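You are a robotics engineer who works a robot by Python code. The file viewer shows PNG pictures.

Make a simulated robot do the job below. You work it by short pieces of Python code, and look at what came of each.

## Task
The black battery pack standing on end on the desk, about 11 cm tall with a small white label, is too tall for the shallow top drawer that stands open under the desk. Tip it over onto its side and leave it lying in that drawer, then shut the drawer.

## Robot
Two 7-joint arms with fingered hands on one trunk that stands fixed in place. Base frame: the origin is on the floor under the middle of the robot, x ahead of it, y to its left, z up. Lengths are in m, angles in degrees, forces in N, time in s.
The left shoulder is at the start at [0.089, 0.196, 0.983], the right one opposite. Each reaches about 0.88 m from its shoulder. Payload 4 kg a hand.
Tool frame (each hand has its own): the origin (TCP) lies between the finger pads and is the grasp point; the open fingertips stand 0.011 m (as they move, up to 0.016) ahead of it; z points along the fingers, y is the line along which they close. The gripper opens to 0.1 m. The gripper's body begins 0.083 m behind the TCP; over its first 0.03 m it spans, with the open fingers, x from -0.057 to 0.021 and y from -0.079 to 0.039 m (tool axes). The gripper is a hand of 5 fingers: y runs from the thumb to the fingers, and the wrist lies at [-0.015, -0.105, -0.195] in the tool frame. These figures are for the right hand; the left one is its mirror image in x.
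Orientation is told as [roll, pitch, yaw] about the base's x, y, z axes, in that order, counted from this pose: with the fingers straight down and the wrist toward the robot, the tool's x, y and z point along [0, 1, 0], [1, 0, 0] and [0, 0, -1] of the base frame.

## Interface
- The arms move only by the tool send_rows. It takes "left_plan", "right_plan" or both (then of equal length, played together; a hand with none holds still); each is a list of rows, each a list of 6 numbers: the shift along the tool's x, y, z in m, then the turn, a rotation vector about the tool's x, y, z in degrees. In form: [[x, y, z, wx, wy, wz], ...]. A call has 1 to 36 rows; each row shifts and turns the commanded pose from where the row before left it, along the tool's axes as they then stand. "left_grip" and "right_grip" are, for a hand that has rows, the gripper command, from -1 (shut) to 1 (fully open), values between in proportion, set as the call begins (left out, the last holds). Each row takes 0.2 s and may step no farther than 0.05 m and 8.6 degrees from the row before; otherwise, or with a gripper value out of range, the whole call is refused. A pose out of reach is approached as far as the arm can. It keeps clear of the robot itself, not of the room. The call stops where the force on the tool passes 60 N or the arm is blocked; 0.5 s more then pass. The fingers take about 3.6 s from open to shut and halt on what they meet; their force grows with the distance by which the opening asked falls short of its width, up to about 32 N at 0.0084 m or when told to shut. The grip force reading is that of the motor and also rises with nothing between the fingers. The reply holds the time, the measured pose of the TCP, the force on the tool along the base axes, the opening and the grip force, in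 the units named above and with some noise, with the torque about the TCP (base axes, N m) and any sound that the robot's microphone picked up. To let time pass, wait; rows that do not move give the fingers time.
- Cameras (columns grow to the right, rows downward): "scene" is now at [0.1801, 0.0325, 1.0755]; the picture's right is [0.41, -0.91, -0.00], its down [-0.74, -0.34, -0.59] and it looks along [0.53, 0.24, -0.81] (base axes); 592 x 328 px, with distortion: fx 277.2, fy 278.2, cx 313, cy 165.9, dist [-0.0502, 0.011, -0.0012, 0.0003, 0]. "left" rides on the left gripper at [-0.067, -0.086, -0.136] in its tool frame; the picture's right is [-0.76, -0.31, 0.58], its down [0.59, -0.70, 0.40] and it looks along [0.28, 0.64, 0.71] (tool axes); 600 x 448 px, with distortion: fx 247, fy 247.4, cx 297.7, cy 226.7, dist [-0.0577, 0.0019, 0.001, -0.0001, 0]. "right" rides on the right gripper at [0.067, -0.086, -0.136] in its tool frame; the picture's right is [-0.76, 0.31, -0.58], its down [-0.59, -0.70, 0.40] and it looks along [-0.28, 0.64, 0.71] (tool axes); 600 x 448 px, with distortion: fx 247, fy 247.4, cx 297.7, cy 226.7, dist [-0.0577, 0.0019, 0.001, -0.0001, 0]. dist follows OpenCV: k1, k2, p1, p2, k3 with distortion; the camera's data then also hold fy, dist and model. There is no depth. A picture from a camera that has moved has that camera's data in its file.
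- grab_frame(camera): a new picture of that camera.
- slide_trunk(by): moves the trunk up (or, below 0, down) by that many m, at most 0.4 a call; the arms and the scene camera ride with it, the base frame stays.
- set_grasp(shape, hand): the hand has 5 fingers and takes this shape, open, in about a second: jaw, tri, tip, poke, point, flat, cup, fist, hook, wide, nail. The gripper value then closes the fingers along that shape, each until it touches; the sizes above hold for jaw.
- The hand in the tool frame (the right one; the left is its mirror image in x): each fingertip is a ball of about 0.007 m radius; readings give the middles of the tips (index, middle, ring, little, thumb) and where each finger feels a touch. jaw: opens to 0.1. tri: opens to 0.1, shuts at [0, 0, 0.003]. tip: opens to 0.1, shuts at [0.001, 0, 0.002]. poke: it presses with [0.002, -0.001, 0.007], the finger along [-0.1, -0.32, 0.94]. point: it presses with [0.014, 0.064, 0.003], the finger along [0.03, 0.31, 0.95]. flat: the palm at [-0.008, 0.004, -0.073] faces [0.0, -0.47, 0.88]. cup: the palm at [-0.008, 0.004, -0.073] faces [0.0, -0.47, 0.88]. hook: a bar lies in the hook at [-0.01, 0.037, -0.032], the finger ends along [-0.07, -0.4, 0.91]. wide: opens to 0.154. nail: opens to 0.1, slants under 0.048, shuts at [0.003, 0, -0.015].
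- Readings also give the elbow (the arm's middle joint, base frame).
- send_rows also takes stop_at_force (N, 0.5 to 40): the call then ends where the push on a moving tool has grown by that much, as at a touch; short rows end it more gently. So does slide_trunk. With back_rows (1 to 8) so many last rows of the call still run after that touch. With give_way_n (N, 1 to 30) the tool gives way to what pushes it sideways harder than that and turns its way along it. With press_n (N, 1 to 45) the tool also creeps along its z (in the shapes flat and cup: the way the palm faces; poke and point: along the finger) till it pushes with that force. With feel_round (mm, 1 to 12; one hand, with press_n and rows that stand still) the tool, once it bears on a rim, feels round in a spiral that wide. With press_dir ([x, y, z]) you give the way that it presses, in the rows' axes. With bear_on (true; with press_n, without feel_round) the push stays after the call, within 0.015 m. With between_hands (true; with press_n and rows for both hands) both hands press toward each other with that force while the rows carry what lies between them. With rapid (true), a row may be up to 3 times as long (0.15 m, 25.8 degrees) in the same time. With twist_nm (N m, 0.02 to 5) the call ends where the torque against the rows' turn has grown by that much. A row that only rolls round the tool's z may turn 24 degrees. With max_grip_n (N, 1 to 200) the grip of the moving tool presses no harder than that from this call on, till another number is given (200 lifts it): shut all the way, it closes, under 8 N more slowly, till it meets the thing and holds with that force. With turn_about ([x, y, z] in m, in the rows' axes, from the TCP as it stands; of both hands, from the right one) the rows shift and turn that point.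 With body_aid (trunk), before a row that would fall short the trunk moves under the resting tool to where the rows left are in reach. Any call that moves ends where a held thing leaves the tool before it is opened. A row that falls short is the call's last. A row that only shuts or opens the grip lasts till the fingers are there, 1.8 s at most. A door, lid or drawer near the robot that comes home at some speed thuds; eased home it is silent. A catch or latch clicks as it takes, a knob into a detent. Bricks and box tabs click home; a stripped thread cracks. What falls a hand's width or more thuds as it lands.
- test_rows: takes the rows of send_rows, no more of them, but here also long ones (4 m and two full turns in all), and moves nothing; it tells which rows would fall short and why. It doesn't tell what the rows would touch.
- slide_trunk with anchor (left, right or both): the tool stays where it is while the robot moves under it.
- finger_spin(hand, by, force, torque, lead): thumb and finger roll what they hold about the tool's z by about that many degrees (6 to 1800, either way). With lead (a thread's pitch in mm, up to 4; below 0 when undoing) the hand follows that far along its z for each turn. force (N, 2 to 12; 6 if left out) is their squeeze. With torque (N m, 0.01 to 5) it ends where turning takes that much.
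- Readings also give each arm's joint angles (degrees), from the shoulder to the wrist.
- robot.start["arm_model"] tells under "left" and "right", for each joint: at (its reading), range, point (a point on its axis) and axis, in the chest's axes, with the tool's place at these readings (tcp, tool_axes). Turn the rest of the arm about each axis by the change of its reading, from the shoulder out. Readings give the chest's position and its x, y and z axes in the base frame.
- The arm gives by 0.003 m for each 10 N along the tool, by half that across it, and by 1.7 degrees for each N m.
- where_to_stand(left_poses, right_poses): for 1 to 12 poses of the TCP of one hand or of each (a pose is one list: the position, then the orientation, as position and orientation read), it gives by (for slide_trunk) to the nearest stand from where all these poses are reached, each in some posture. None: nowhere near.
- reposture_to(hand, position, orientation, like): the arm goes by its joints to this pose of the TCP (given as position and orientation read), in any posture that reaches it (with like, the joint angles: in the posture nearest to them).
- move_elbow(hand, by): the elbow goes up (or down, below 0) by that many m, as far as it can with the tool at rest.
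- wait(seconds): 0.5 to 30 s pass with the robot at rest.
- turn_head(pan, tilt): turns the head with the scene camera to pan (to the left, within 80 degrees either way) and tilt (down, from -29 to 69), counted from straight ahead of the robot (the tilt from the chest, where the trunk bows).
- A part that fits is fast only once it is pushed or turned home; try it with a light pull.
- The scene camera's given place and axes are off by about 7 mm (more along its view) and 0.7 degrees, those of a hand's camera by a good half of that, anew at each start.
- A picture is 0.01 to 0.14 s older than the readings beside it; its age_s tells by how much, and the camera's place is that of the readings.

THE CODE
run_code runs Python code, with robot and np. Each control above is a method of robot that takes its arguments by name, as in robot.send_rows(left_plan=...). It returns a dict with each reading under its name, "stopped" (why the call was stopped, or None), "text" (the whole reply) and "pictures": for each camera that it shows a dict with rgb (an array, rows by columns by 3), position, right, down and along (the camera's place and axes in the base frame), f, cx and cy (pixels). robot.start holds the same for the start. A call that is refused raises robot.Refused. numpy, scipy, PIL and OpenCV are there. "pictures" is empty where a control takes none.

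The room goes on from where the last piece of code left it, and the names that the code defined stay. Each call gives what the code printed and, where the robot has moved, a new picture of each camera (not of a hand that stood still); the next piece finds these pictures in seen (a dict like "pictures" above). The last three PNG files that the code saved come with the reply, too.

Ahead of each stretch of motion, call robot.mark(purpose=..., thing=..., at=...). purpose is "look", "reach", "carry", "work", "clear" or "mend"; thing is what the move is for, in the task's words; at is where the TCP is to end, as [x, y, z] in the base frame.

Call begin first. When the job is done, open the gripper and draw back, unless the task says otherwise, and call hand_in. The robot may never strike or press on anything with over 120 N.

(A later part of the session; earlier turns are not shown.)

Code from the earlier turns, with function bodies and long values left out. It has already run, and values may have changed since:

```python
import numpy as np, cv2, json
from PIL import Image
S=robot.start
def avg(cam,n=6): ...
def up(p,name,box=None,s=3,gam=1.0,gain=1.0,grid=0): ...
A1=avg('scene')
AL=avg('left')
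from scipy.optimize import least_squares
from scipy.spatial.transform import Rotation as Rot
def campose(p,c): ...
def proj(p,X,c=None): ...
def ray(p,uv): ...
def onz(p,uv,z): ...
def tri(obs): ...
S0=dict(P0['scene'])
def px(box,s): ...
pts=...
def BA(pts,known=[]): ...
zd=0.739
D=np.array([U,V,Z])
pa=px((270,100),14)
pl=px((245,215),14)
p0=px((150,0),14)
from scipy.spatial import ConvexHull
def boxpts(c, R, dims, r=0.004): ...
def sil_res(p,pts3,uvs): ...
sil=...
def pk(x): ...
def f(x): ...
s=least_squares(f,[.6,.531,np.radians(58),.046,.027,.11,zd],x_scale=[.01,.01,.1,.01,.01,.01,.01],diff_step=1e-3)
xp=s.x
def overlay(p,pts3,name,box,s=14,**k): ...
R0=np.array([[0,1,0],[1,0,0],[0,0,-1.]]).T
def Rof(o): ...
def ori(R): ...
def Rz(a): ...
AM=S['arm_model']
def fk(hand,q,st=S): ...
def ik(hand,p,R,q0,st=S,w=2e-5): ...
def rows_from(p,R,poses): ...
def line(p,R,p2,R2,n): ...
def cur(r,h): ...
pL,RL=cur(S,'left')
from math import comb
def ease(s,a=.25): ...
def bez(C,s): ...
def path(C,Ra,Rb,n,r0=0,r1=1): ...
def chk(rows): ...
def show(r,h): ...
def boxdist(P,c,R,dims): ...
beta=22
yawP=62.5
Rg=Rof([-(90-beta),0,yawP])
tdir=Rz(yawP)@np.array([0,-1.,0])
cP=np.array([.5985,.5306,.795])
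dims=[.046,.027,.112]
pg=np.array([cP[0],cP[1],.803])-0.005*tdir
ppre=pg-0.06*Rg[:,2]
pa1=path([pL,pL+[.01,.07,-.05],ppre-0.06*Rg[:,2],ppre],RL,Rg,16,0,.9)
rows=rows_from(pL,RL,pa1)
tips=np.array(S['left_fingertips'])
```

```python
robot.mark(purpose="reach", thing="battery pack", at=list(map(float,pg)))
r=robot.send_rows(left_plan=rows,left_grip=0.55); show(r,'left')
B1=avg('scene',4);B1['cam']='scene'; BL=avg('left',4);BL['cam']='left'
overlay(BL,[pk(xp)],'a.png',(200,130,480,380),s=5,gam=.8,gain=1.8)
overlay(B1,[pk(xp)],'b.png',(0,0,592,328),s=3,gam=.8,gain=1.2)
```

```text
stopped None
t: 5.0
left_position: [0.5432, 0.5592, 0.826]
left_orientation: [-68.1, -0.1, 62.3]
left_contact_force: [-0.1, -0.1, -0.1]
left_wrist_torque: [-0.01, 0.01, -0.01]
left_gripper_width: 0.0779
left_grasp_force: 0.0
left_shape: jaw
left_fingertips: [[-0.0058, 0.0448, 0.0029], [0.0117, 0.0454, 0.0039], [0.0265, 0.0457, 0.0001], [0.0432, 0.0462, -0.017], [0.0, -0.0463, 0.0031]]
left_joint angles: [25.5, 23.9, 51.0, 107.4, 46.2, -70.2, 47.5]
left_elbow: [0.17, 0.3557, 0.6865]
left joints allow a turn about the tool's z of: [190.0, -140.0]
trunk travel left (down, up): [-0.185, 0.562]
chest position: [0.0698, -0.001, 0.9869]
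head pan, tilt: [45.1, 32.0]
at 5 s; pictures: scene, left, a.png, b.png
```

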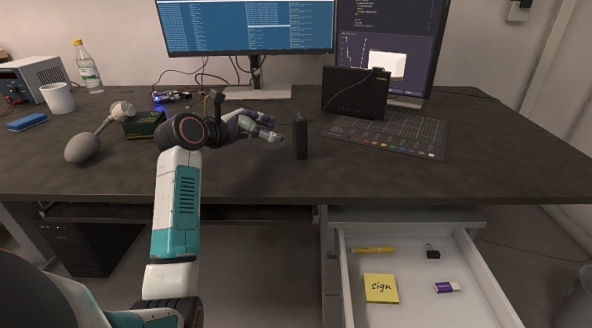

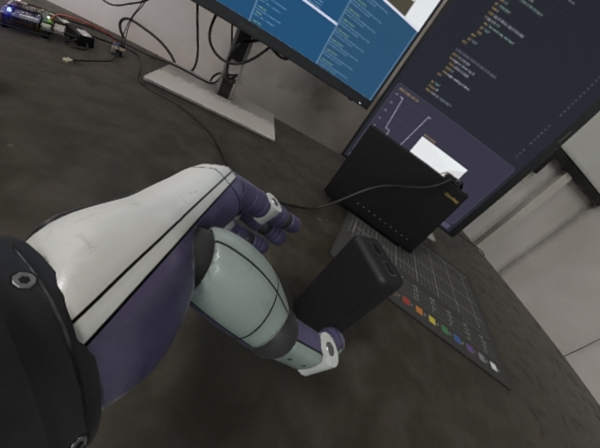

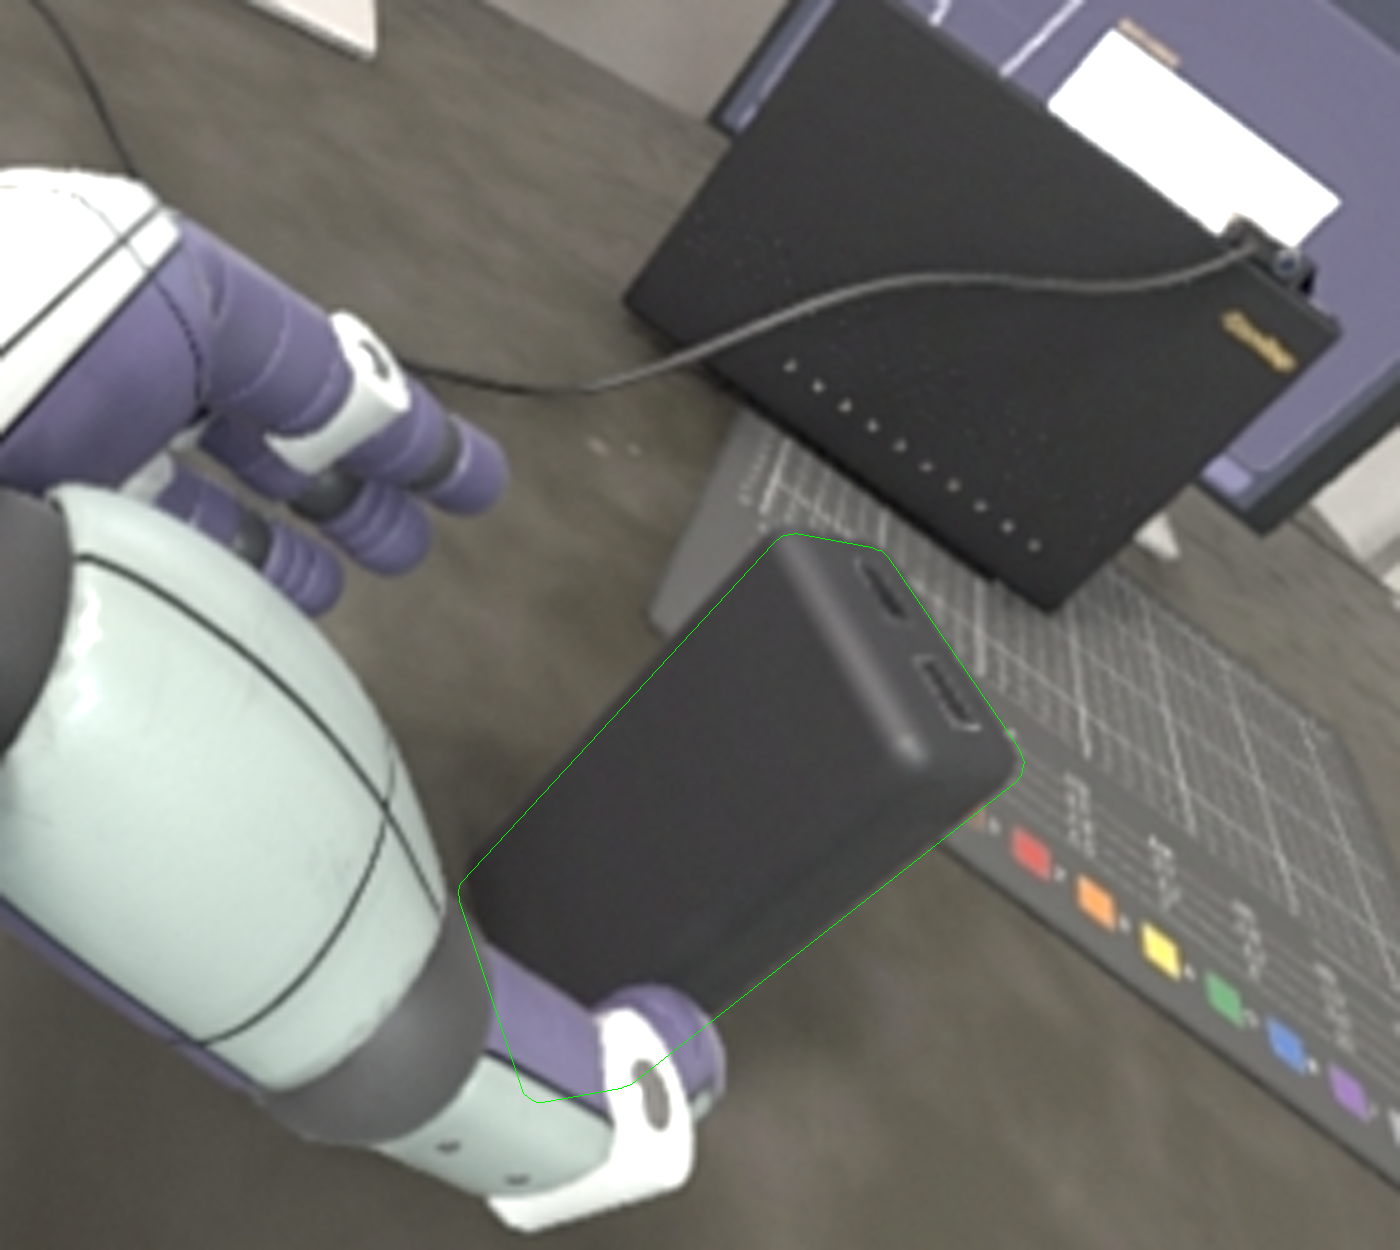

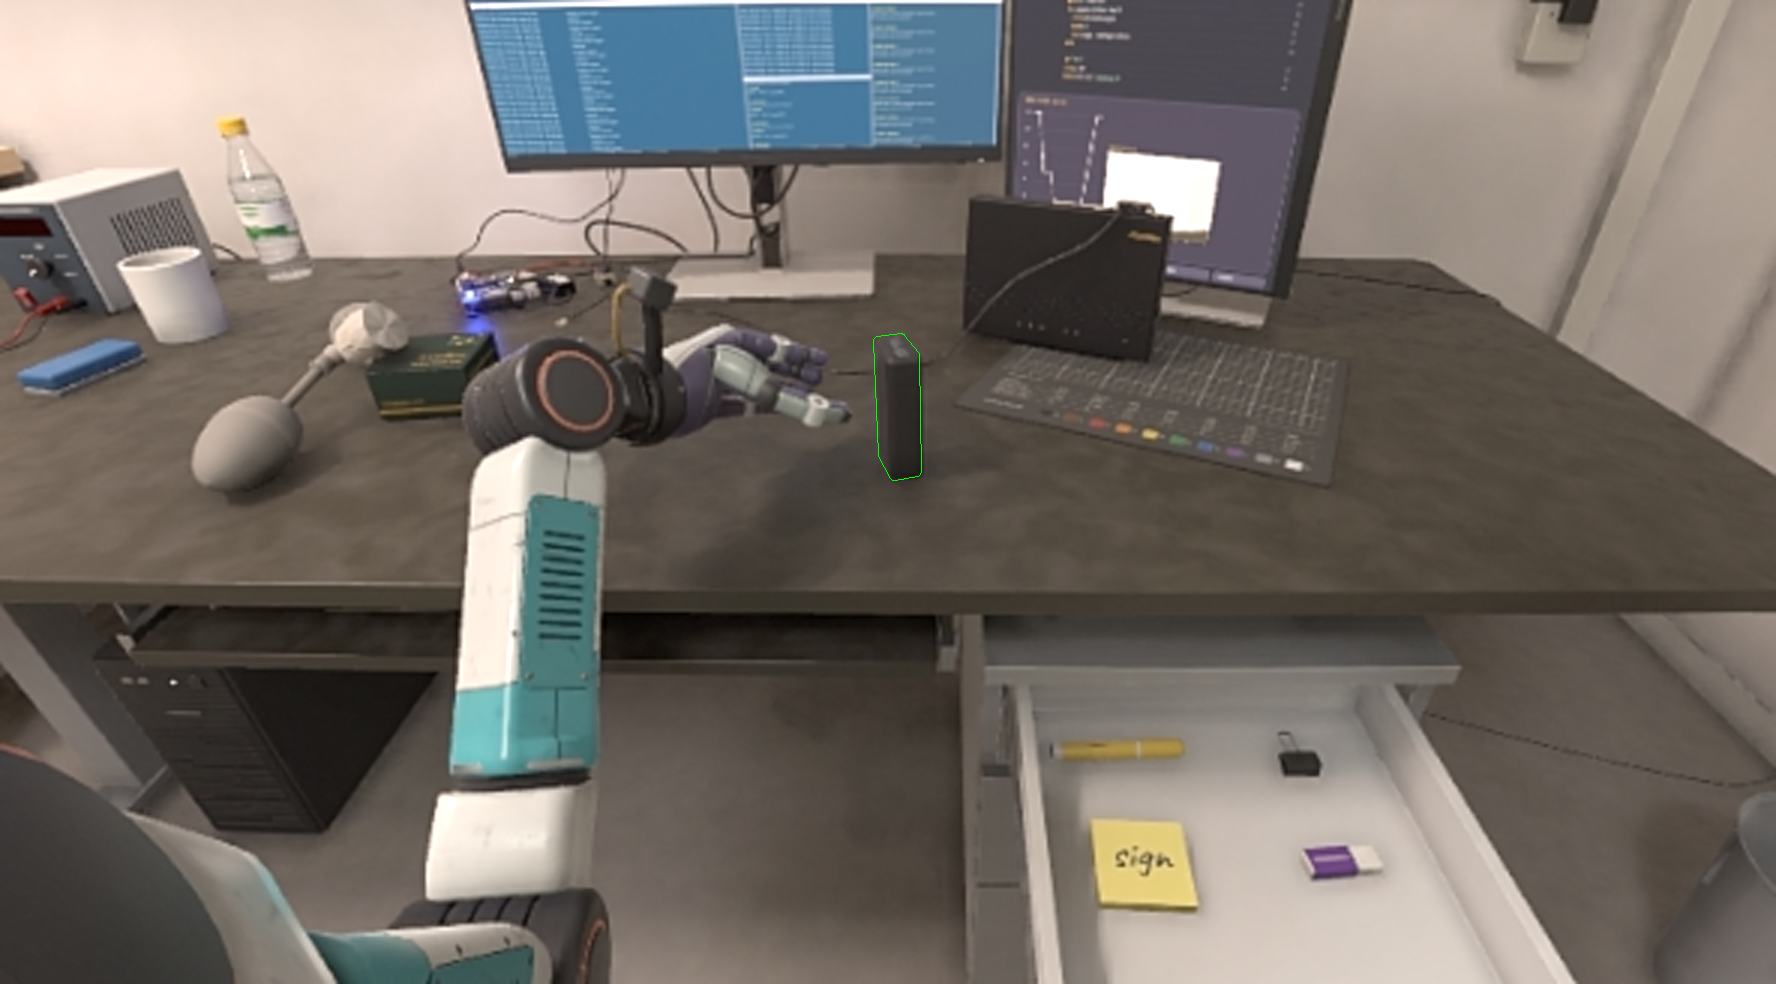

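```python
bl=px((200,130),5)
for n,uv in [('m_red',(1031,856)),('m_yellow',(1161,950)),('m_purple',(1349,1092))]: pts[n].append((BL,bl(*uv)))
X=BA(pts); zd=np.mean([X[n][2] for n in X if n[:2]=='m_'])-.002; print('zd',zd)
sil.append((BL,[bl(*q) for q in [(765,547),(690,625),(600,725),(500,836),(835,539),(905,583),(990,708),(1000,792),(940,840),(830,927),(730,1005),(470,925)]]))
s=least_squares(f,xp,x_scale=[.01,.01,.1,.01,.01,.01,.01],diff_step=1e-3); xp=s.x; print(xp,np.degrees(xp[2]),np.round(s.fun*.4,1))
overlay(BL,[pk(xp)],'a.png',(280,225,420,360),s=10,gam=.8,gain=3)
```

```text
scene [0.0074 0.0061 0.0027] [-0.3357  0.0897 -0.1644]
left [-0.0014  0.0006  0.002 ] [-0.2506 -0.0312 -0.4225]
right [ 0.0005  0.0001 -0.0023] [ 0.1201  0.1408 -0.1453]
st_fl [0.588  0.2889 0.4985] [0.5873 0.2875 0.4995] [0.44 0.12 0.23]
st_fr [0.6399 0.2321 0.4979] [0.6391 0.2306 0.4987] [0.55 0.13 0.09 0.3 ]
st_nr [0.5829 0.1814 0.4977] [0.5818 0.1803 0.4992] [0.43 0.12 0.06 0.38]
st_nl [0.5322 0.2379 0.4968] [0.5314 0.2367 0.4984] [0.47 0.24 0.2 ]
pen [0.6796 0.3032 0.5014] [0.6787 0.3016 0.5022] [0.24 0.19 0.05 0.18]
clip [0.7749 0.1885 0.495 ] [0.7737 0.1872 0.4962] [0.1  0.04 0.32 0.31]
eraser [0.6953 0.1249 0.5002] [0.694  0.1238 0.5015] [0.11 0.19 0.04 0.04]
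red [ 0.5291 -0.0409  0.4998] [ 0.5282 -0.0416  0.501 ] [0.11 0.09]
black [0.413  0.0774 0.5004] [0.4124 0.0764 0.5016] [0.01 0.01]
cab_r [0.8789 0.1139 0.5959] [0.8773 0.1128 0.5968] [0.14 0.34 0.15]
fr_br [ 0.5744 -0.1858  0.5747] [ 0.5735 -0.1863  0.5756] [0.1  0.11]
fr_fr [ 0.5632 -0.1942  0.5765] [ 0.5623 -0.1947  0.5774] [0.06 0.07]
m_white [0.8469 0.2896 0.7408] [0.8451 0.2881 0.7416] [0.15 0.1  0.13 0.11]
m_purple [0.8304 0.3384 0.7403] [0.8298 0.3373 0.7407] [0.2  0.22 0.24 0.05 0.09]
m_yellow [0.8054 0.4116 0.7403] [0.8047 0.4105 0.7407] [0.14 0.2  0.16 0.11 0.11]
m_red [0.7873 0.4599 0.7406] [0.7874 0.4589 0.7407] [0.1  0.03 0.15 0.15]
zd 0.7384823069028214
[0.5984 0.5317 1.0891 0.0473 0.028  0.1121 0.7383] 62.4006738679891 [ 0.4  0.4  0.3  0.1  0.2  0.2  0.2  0.1  0.3  0.6  0.1 -0.4 -0.5 -0.4 -0.3 -0.5 -0.3 -0.5  0.1 -0.2 -0.5 -0.1  0.3  0.2  0.1  0.1 -0.1 -0.2  0.3  0.1 -0.2
 -0.  -0.2 -0.  -0.   0.1  0.2  0.1  0.3 -0.1]
at 5 s; pictures: a.png
```

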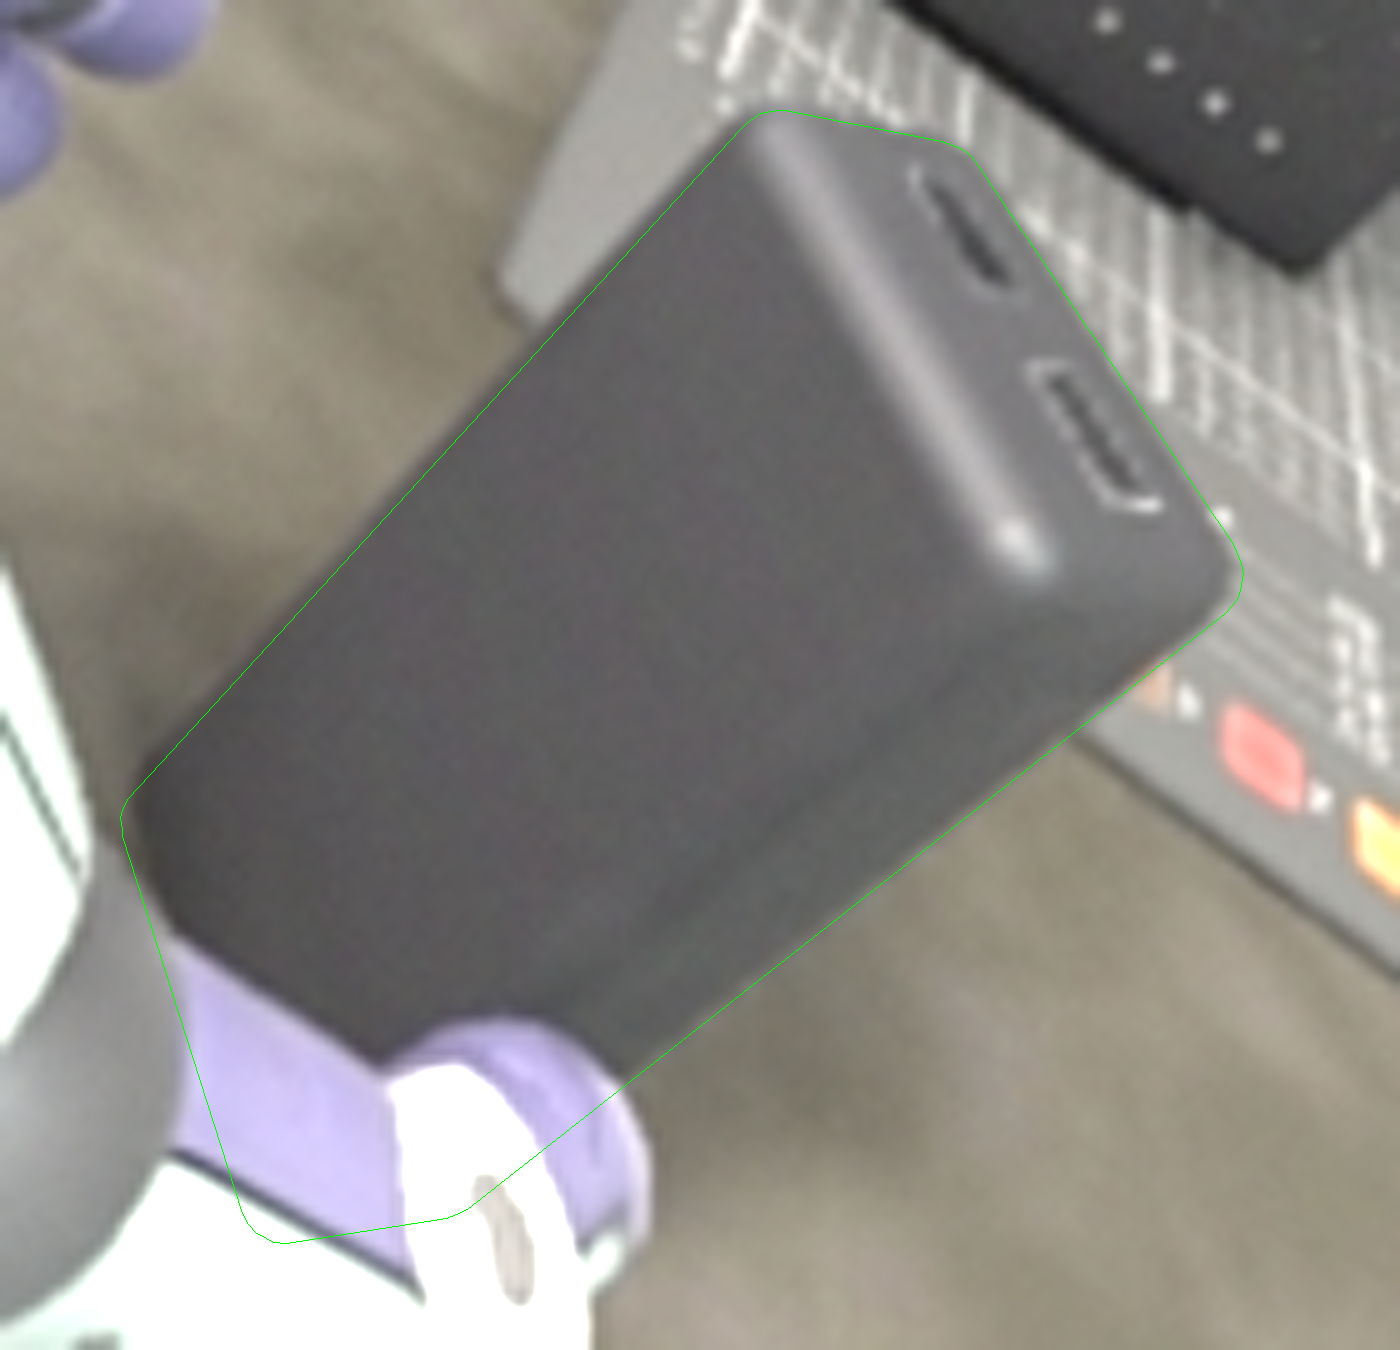

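```python
cmdL=(ppre,Rg)
beta=18; yawP=62.4; dims=[.047,.028,.112]; cP=np.array([xp[0],xp[1],.7944])
Rg=Rof([-(90-beta),0,yawP]); tdir=Rz(yawP)@np.array([0,-1.,0])
pg=np.array([cP[0],cP[1],.800])-0.0005*tdir
pa2=path([cmdL[0],pg],cmdL[1],Rg,7); rows=rows_from(*cmdL,pa2); chk(rows)
robot.mark(purpose="reach", thing="battery pack", at=list(map(float,pg)))
r=robot.send_rows(left_plan=rows,left_grip=0.3); show(r,'left'); cmdL=(pg,Rg)
CL=avg('left',3);CL['cam']='left'; C1=avg('scene',3);C1['cam']='scene'
overlay(CL,[pk(xp)],'a.png',(180,150,400,380),s=5,gam=.8,gain=1.8)
overlay(C1,[pk(xp)],'b.png',(180,80,340,210),s=8,gam=.8,gain=1.5)
p,R=cur(r,'left'); print((p+np.array(r['left_fingertips'])@R.T-cP)@Rz(yawP))
```

```text
n 7 max step 0.012338264912541154 max turn 0.7145088030660898
stopped None
t: 6.9
left_position: [0.5972, 0.5312, 0.8003]
left_orientation: [-72.2, 0.2, 62.1]
left_contact_force: [-0.2, -0.3, -0.2]
left_wrist_torque: [0.02, 0.04, 0.02]
left_gripper_width: 0.0645
left_grasp_force: 0.1
left_shape: jaw
left_fingertips: [[-0.0059, 0.0398, 0.0038], [0.0105, 0.0391, 0.0045], [0.0275, 0.0412, 0.0003], [0.0427, 0.0413, -0.015], [0.0, -0.0405, 0.0031]]
left_joint angles: [29.1, 18.7, 45.4, 102.5, 43.0, -61.7, 46.1]
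left_elbow: [0.196, 0.3274, 0.6837]
left joints allow a turn about the tool's z of: [180.0, -150.0]
trunk travel left (down, up): [-0.185, 0.562]
chest position: [0.0705, -0.0007, 0.9882]
head pan, tilt: [45.1, 32.0]
[[ 0.0388 -0.0048  0.0102]
 [ 0.038  -0.0004 -0.0056]
 [ 0.0401  0.0088 -0.0205]
 [ 0.0403  0.028  -0.0303]
 [-0.0415 -0.0019  0.0051]]
at 7 s; pictures: scene, left, a.png, b.png
```

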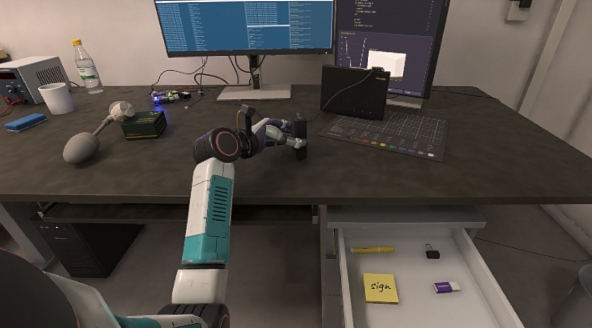

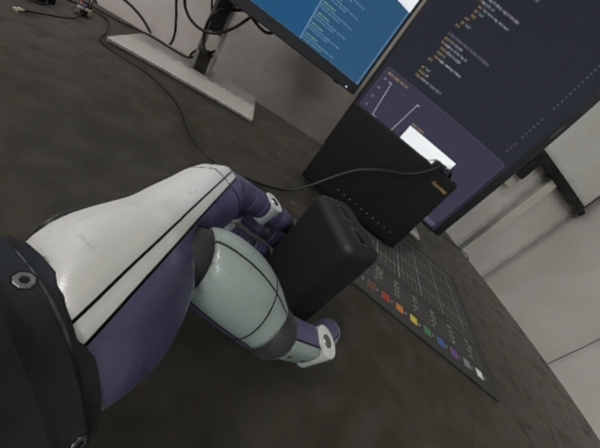

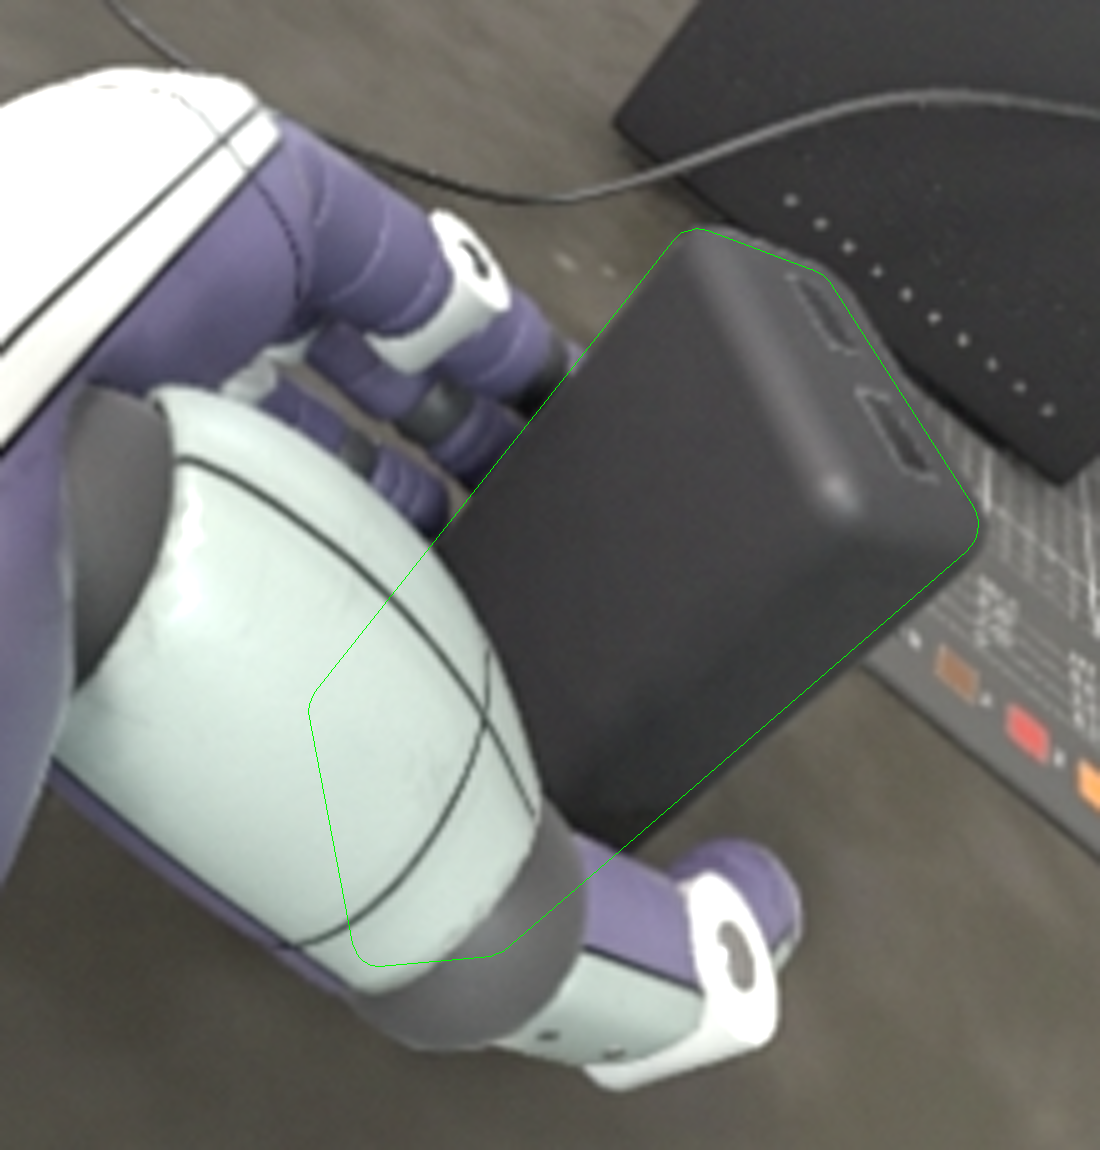

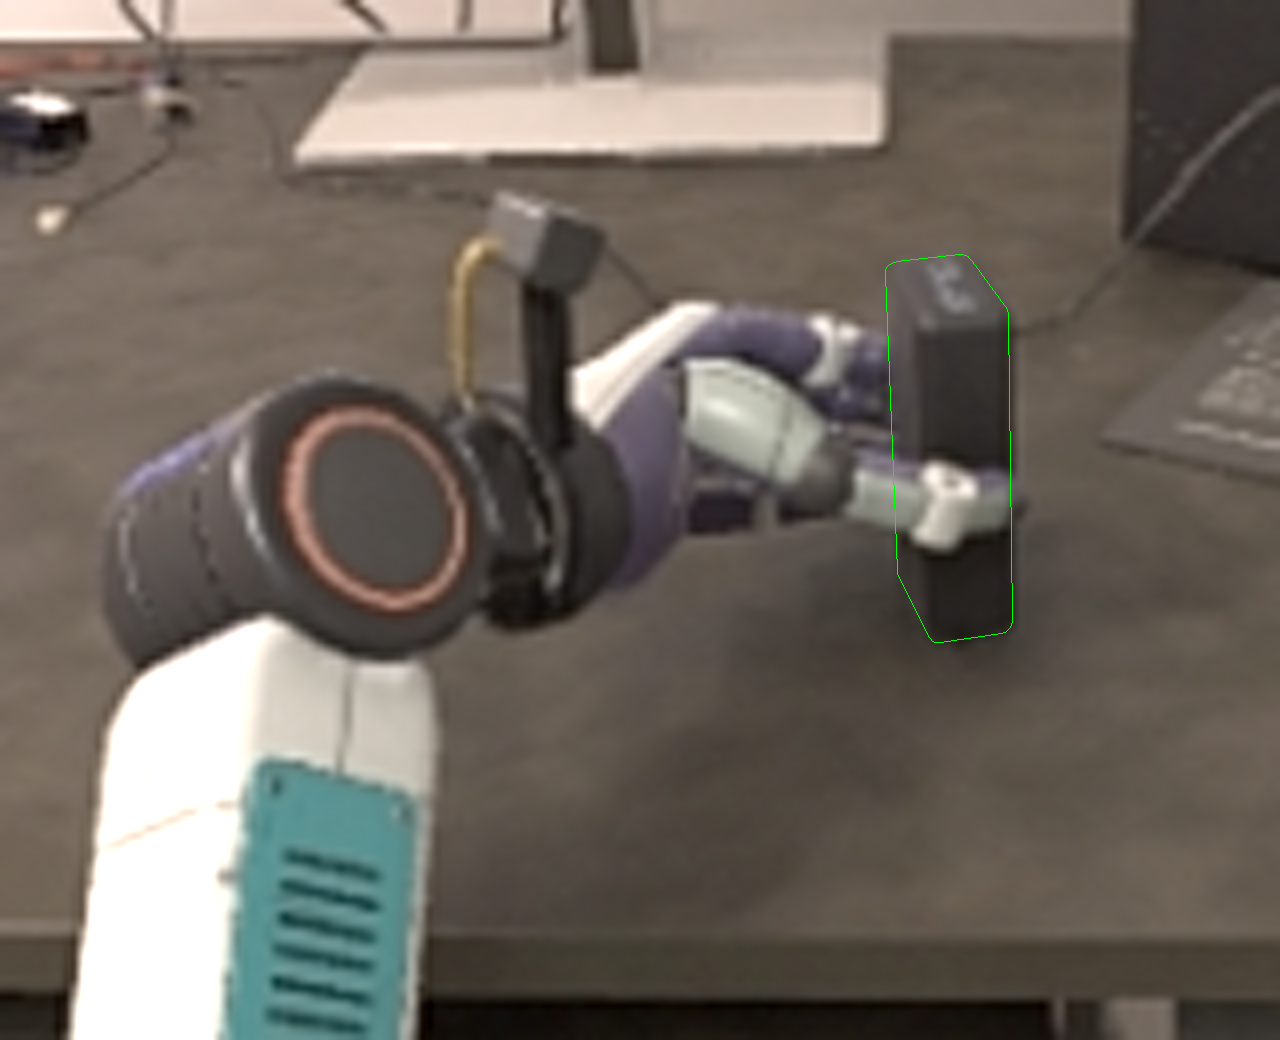

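```python
robot.mark(purpose="reach", thing="battery pack", at=list(map(float,pg)))
r=robot.send_rows(left_plan=[[0,0,0,0,0,0]],left_grip=-1,max_grip_n=22); show(r,'left')
DL=avg('left',3);DL['cam']='left'; D1=avg('scene',3);D1['cam']='scene'
overlay(DL,[pk(xp)],'a.png',(180,150,400,380),s=5,gam=.8,gain=1.8)
overlay(D1,[pk(xp)],'b.png',(180,80,340,210),s=8,gam=.8,gain=1.5)
p,R=cur(r,'left'); print((p+np.array(r['left_fingertips'])@R.T-cP)@Rz(yawP))
```

```text
stopped None
t: 8.6
left_position: [0.597, 0.5313, 0.8006]
left_orientation: [-72.2, 0.1, 62.1]
left_contact_force: [0.7, 0.9, 0.3]
left_mean force: [0.11, 0.21, 0.36]
left_wrist_torque: [0.02, -0.08, 0.02]
left_gripper_width: 0.0409
left_grasp_force: 22.1
left_shape: jaw
left_fingertips: [[-0.0054, 0.0271, 0.0037], [0.0109, 0.0276, 0.0035], [0.0281, 0.0284, 0.0006], [0.0429, 0.0256, -0.0109], [-0.0018, -0.0319, 0.0028]]
left_touch: [[-0.0053, 0.0237, 0.0044], [0.0113, 0.0232, 0.0039], [0.0284, 0.0228, 0.0004], -, [-0.0004, -0.0274, 0.0033]]
left_joint angles: [29.0, 18.7, 45.4, 102.5, 43.0, -61.6, 46.0]
left_elbow: [0.1945, 0.3255, 0.6846]
left joints allow a turn about the tool's z of: [180.0, -150.0]
trunk travel left (down, up): [-0.185, 0.562]
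chest position: [0.0705, -0.0007, 0.9882]
head pan, tilt: [45.1, 32.0]
[[ 0.026  -0.0042  0.0102]
 [ 0.0265  0.0009 -0.0053]
 [ 0.0274  0.0089 -0.0208]
 [ 0.0246  0.0244 -0.0314]
 [-0.0329 -0.002   0.0071]]
at 9 s; pictures: scene, left, a.png, b.png
```

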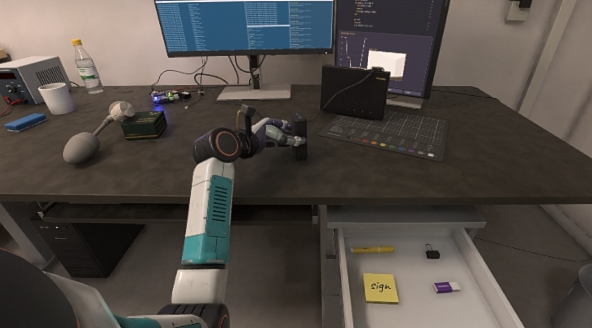

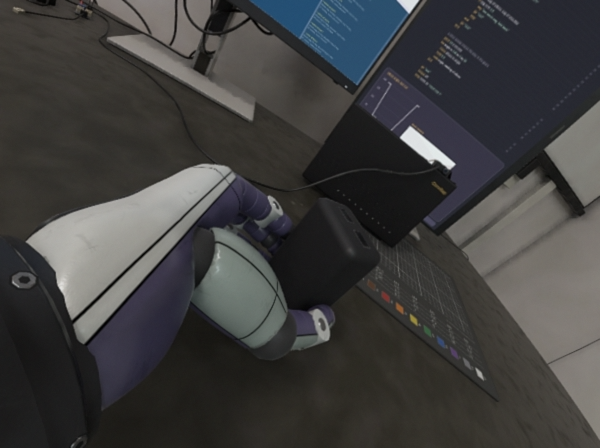

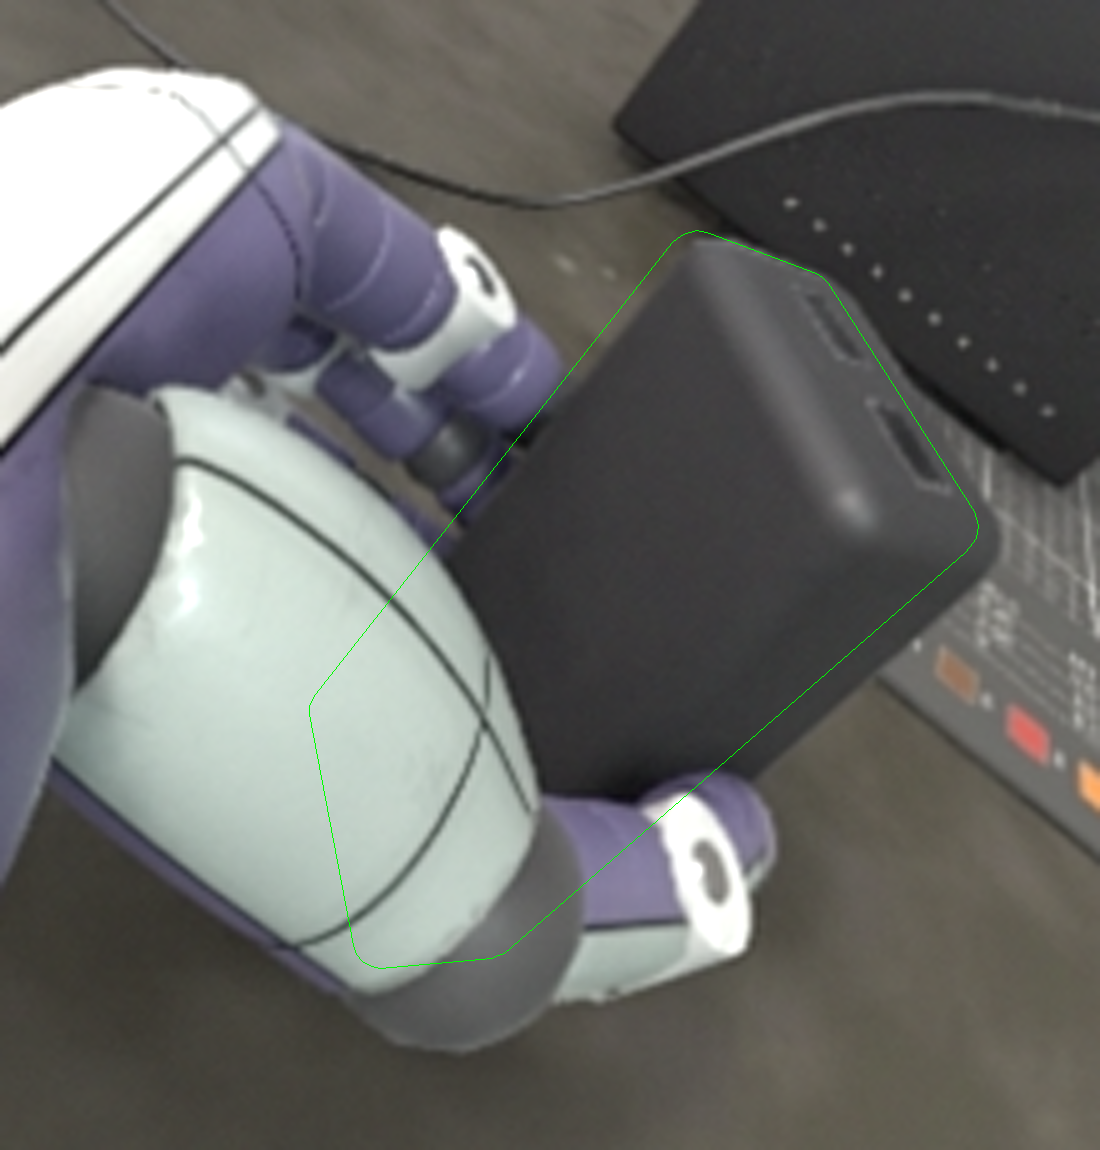

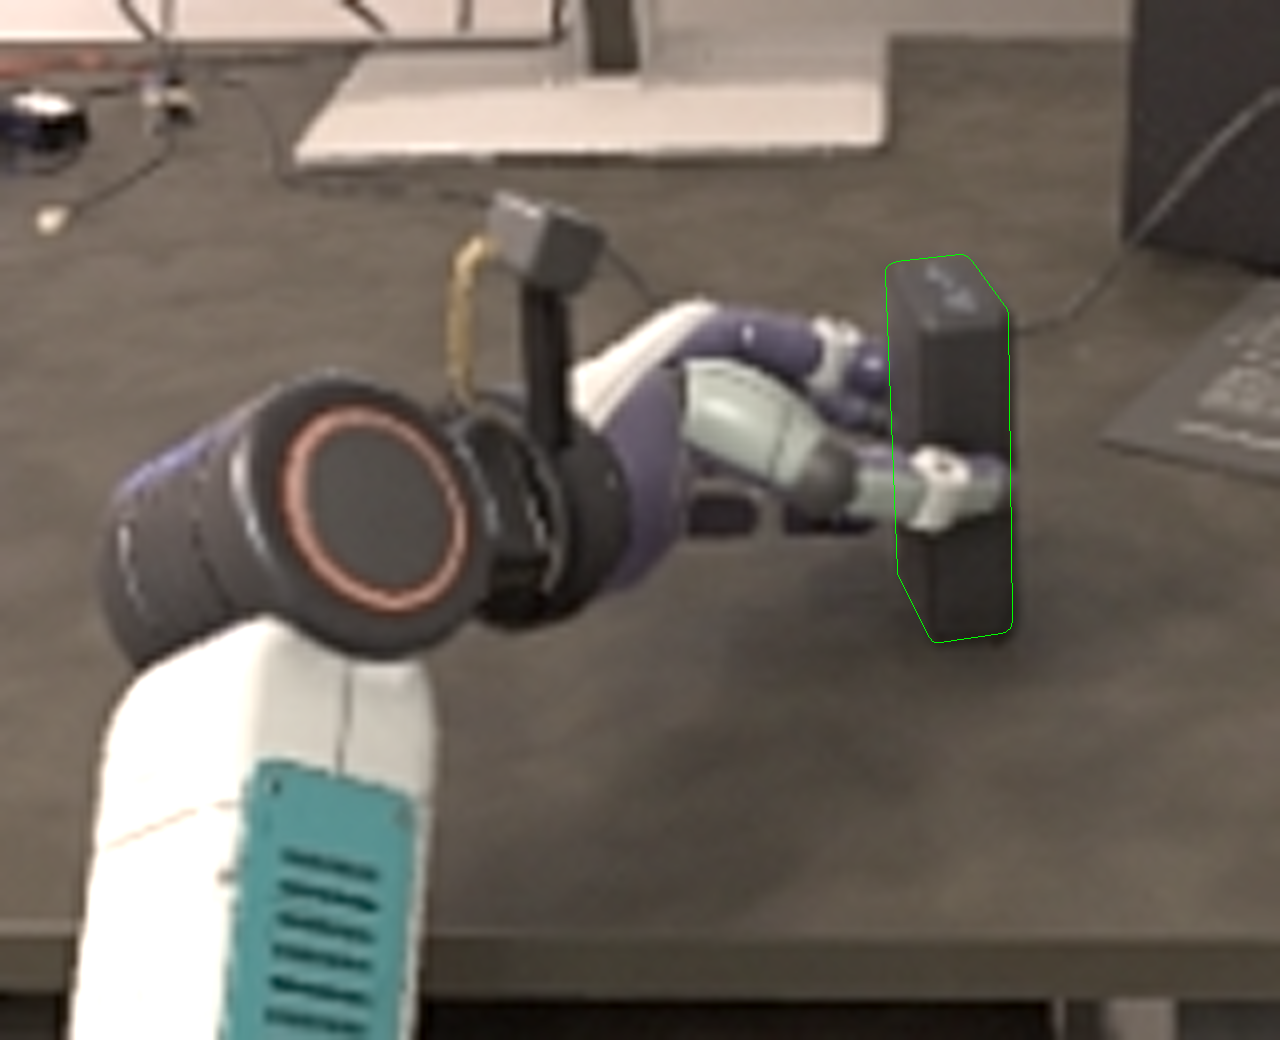

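```python
def B(u,v,z): return D.T@np.array([u,v,z])
obst={'desk':([.627,-1,.712],[1.5,1.2,.739]),'cab':([.70,-.541,0],[1.3,-.122,.597]),'front':([.255,-.538,.48],[.275,-.122,.577]),
      'lw':([.275,-.165,.48],[.75,-.14,.551]),'rw':([.275,-.52,.48],[.75,-.495,.551]),'tray':([.66,-.09,.62],[1.1,.6,.71])}
def odist(P,n):
    lo,hi=map(np.array,obst[n]); q=np.atleast_2d(P)@D.T; return np.linalg.norm(np.maximum(np.maximum(lo-q,q-hi),0),axis=1).min()
packT=(boxpts(cP,Rz(yawP),dims,1e-4)[::144]-pg)@Rg
Rp=Rof([beta,0,-45]); pp=B(.445,-.333,.5055); phov=pp+[0,0,.04]
pa3=path([pg,pg+[0,0,.13],B(.50,-.22,.90),B(.445,-.333,.80),phov],Rg,Rp,30,.12,.9)
rows=rows_from(*cmdL,pa3); chk(rows)
q=np.array(r['left_joint angles'])
for i,(p,R) in enumerate(pa3):
    q,e=ik('left',p,R,q,r); J=fk('left',q,r)[2]; fa=np.linspace(J[3],J[5],10)
    print(i,D@p,np.round(q),'pack %.3f arm %.3f cam %.3f'%(min(odist(p+packT@R.T,n) for n in obst),min(odist(fa,n) for n in obst),min(odist(p+R@[-.067,-.086,-.136],n) for n in obst)))
print(robot.test_rows(left_plan=rows)['text'])
```

```text
n 30 max step 0.03107721294355125 max turn 6.971445061485999
0 [ 0.799  -0.0467  0.8021] [ 29.  19.  45. 102.  43. -61.  46.] pack 0.001 arm 0.086 cam 0.169
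1 [ 0.7985 -0.047   0.8083] [ 30.  19.  45. 103.  42. -62.  47.] pack 0.008 arm 0.090 cam 0.175
2 [ 0.7965 -0.0481  0.8184] [ 30.  19.  45. 104.  42. -63.  48.] pack 0.018 arm 0.098 cam 0.185
3 [ 0.7912 -0.0513  0.8314] [ 31.  20.  45. 106.  40. -65.  50.] pack 0.031 arm 0.109 cam 0.198
4 [ 0.7807 -0.0577  0.8454] [ 31.  20.  44. 109.  40. -67.  51.] pack 0.044 arm 0.119 cam 0.212
5 [ 0.7647 -0.0676  0.8581] [ 30.  20.  43. 112.  40. -70.  52.] pack 0.056 arm 0.132 cam 0.225
6 [ 0.7436 -0.081   0.8681] [ 30.  21.  41. 116.  40. -72.  51.] pack 0.065 arm 0.145 cam 0.234
7 [ 0.7187 -0.0973  0.8748] [ 28.  21.  39. 120.  41. -73.  50.] pack 0.070 arm 0.159 cam 0.242
8 [ 0.693  -0.1146  0.8778] [ 27.  22.  36. 124.  42. -75.  48.] pack 0.072 arm 0.170 cam 0.248
9 [ 0.6675 -0.1324  0.8777] [ 26.  23.  33. 127.  43. -76.  45.] pack 0.072 arm 0.181 cam 0.254
10 [ 0.6424 -0.1504  0.8749] [ 25.  24.  30. 130.  43. -77.  43.] pack 0.069 arm 0.190 cam 0.259
11 [ 0.6178 -0.1687  0.8695] [ 25.  25.  26. 132.  43. -78.  41.] pack 0.065 arm 0.197 cam 0.265
12 [ 0.594  -0.187   0.8618] [ 24.  26.  22. 134.  42. -79.  39.] pack 0.064 arm 0.204 cam 0.270
13 [ 0.5711 -0.2054  0.8515] [ 24.  27.  17. 136.  40. -79.  36.] pack 0.066 arm 0.210 cam 0.274
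14 [ 0.5493 -0.2235  0.8386] [ 25.  28.  11. 137.  38. -80.  34.] pack 0.064 arm 0.214 cam 0.278
15 [ 0.5291 -0.2412  0.823 ] [ 26.  29.   6. 137.  36. -80.  31.] pack 0.063 arm 0.217 cam 0.281
16 [ 0.5107 -0.2581  0.8046] [ 27.  29.  -0. 137.  34. -80.  28.] pack 0.066 arm 0.220 cam 0.283
17 [ 0.4944 -0.2739  0.7834] [ 28.  29.  -7. 136.  31. -80.  25.] pack 0.074 arm 0.222 cam 0.285
18 [ 0.4805 -0.2882  0.7595] [ 29.  29. -12. 134.  29. -80.  21.] pack 0.081 arm 0.224 cam 0.285
19 [ 0.4693 -0.3006  0.7334] [ 30.  29. -18. 131.  27. -79.  17.] pack 0.091 arm 0.225 cam 0.276
20 [ 0.4606 -0.3109  0.7054] [ 31.  28. -23. 128.  25. -78.  13.] pack 0.099 arm 0.226 cam 0.247
21 [ 0.4542 -0.3191  0.6761] [ 32.  28. -27. 125.  23. -77.   8.] pack 0.110 arm 0.227 cam 0.218
22 [ 0.4499 -0.3251  0.6465] [ 32.  28. -32. 121.  22. -75.   4.] pack 0.125 arm 0.228 cam 0.190
23 [ 0.4474 -0.3289  0.6199] [ 33.  28. -35. 117.  21. -74.   0.] pack 0.124 arm 0.215 cam 0.165
24 [ 0.446  -0.3311  0.5972] [ 33.  27. -37. 114.  20. -72.  -2.] pack 0.120 arm 0.202 cam 0.144
25 [ 0.4454 -0.3322  0.5786] [ 33.  27. -39. 112.  19. -70.  -4.] pack 0.120 arm 0.192 cam 0.128
26 [ 0.4451 -0.3328  0.5641] [ 32.  27. -40. 110.  18. -68.  -4.] pack 0.120 arm 0.184 cam 0.115
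27 [ 0.445  -0.333   0.5538] [ 32.  27. -40. 109.  17. -66.  -4.] pack 0.120 arm 0.176 cam 0.107
28 [ 0.445  -0.333   0.5476] [ 31.  27. -40. 108.  17. -66.  -5.] pack 0.120 arm 0.172 cam 0.102
29 [ 0.445  -0.333   0.5455] [ 31.  27. -40. 108.  17. -65.  -5.] pack 0.120 arm 0.170 cam 0.100
every row is in reach
left fingertips at the last pose, as now bent (base frame): [[0.565, 0.055, 0.542], [0.577, 0.067, 0.547], [0.588, 0.078, 0.555], [0.594, 0.087, 0.571], [0.526, 0.101, 0.544]]
at 9 s; pictures: scene
```

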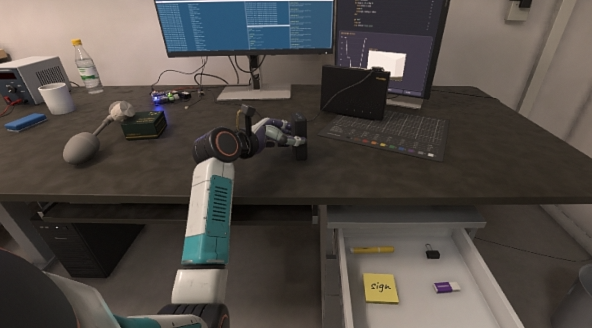

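```python
robot.mark(purpose="carry", thing="battery pack", at=list(map(float,pp)))
robot.turn_head(pan=20,tilt=52)
E0=avg('scene',5);E0['cam']='scene'
r=robot.send_rows(left_plan=rows); show(r,'left'); cmdL=pa3[-1]
EL=avg('left',3);EL['cam']='left'; E1=avg('scene',3);E1['cam']='scene'; ER=avg('right',3);ER['cam']='right'
p,R=cur(r,'left')
packS=(boxpts(cP-0.003*Rg[:,1],Rz(yawP),dims)-np.array([.597,.5313,.8006]))@Rof([-72.2,.1,62.1])
overlay(EL,[p+packS@R.T],'a.png',(180,150,400,380),s=5,gam=.8,gain=1.2)
overlay(E1,[p+packS@R.T],'b.png',(180,60,480,300),s=5,gam=.8,gain=1.2)
overlay(ER,[p+packS@R.T],'c.png',(0,200,240,448),s=5,gam=.8,gain=1.2)
```

```text
stopped None
t: 17.0
left_position: [0.5497, 0.0785, 0.5467]
left_orientation: [17.6, -0.1, -45.0]
left_contact_force: [0.1, 0.1, -2.5]
left_wrist_torque: [-0.01, 0.03, -0.03]
left_gripper_width: 0.0395
left_grasp_force: 22.2
left_shape: jaw
left_fingertips: [[-0.0056, 0.0274, 0.0046], [0.0113, 0.0267, 0.0037], [0.0276, 0.027, -0.0004], [0.043, 0.0255, -0.0106], [-0.0001, -0.0316, 0.0027]]
left_touch: [[-0.0058, 0.0234, 0.004], [0.0113, 0.0232, 0.0036], [0.0263, 0.0229, 0.0003], -, [0.0001, -0.0271, 0.0035]]
left_joint angles: [31.9, 27.1, -41.0, 108.2, 17.3, -65.3, -3.5]
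left_elbow: [0.2095, 0.3353, 0.6925]
left joints allow a turn about the tool's z of: [200.0, -90.0]
trunk travel left (down, up): [-0.185, 0.562]
chest position: [0.0707, -0.0007, 0.9883]
head pan, tilt: [19.9, 51.9]
at 17 s; pictures: scene, left, a.png, b.png, c.png
```

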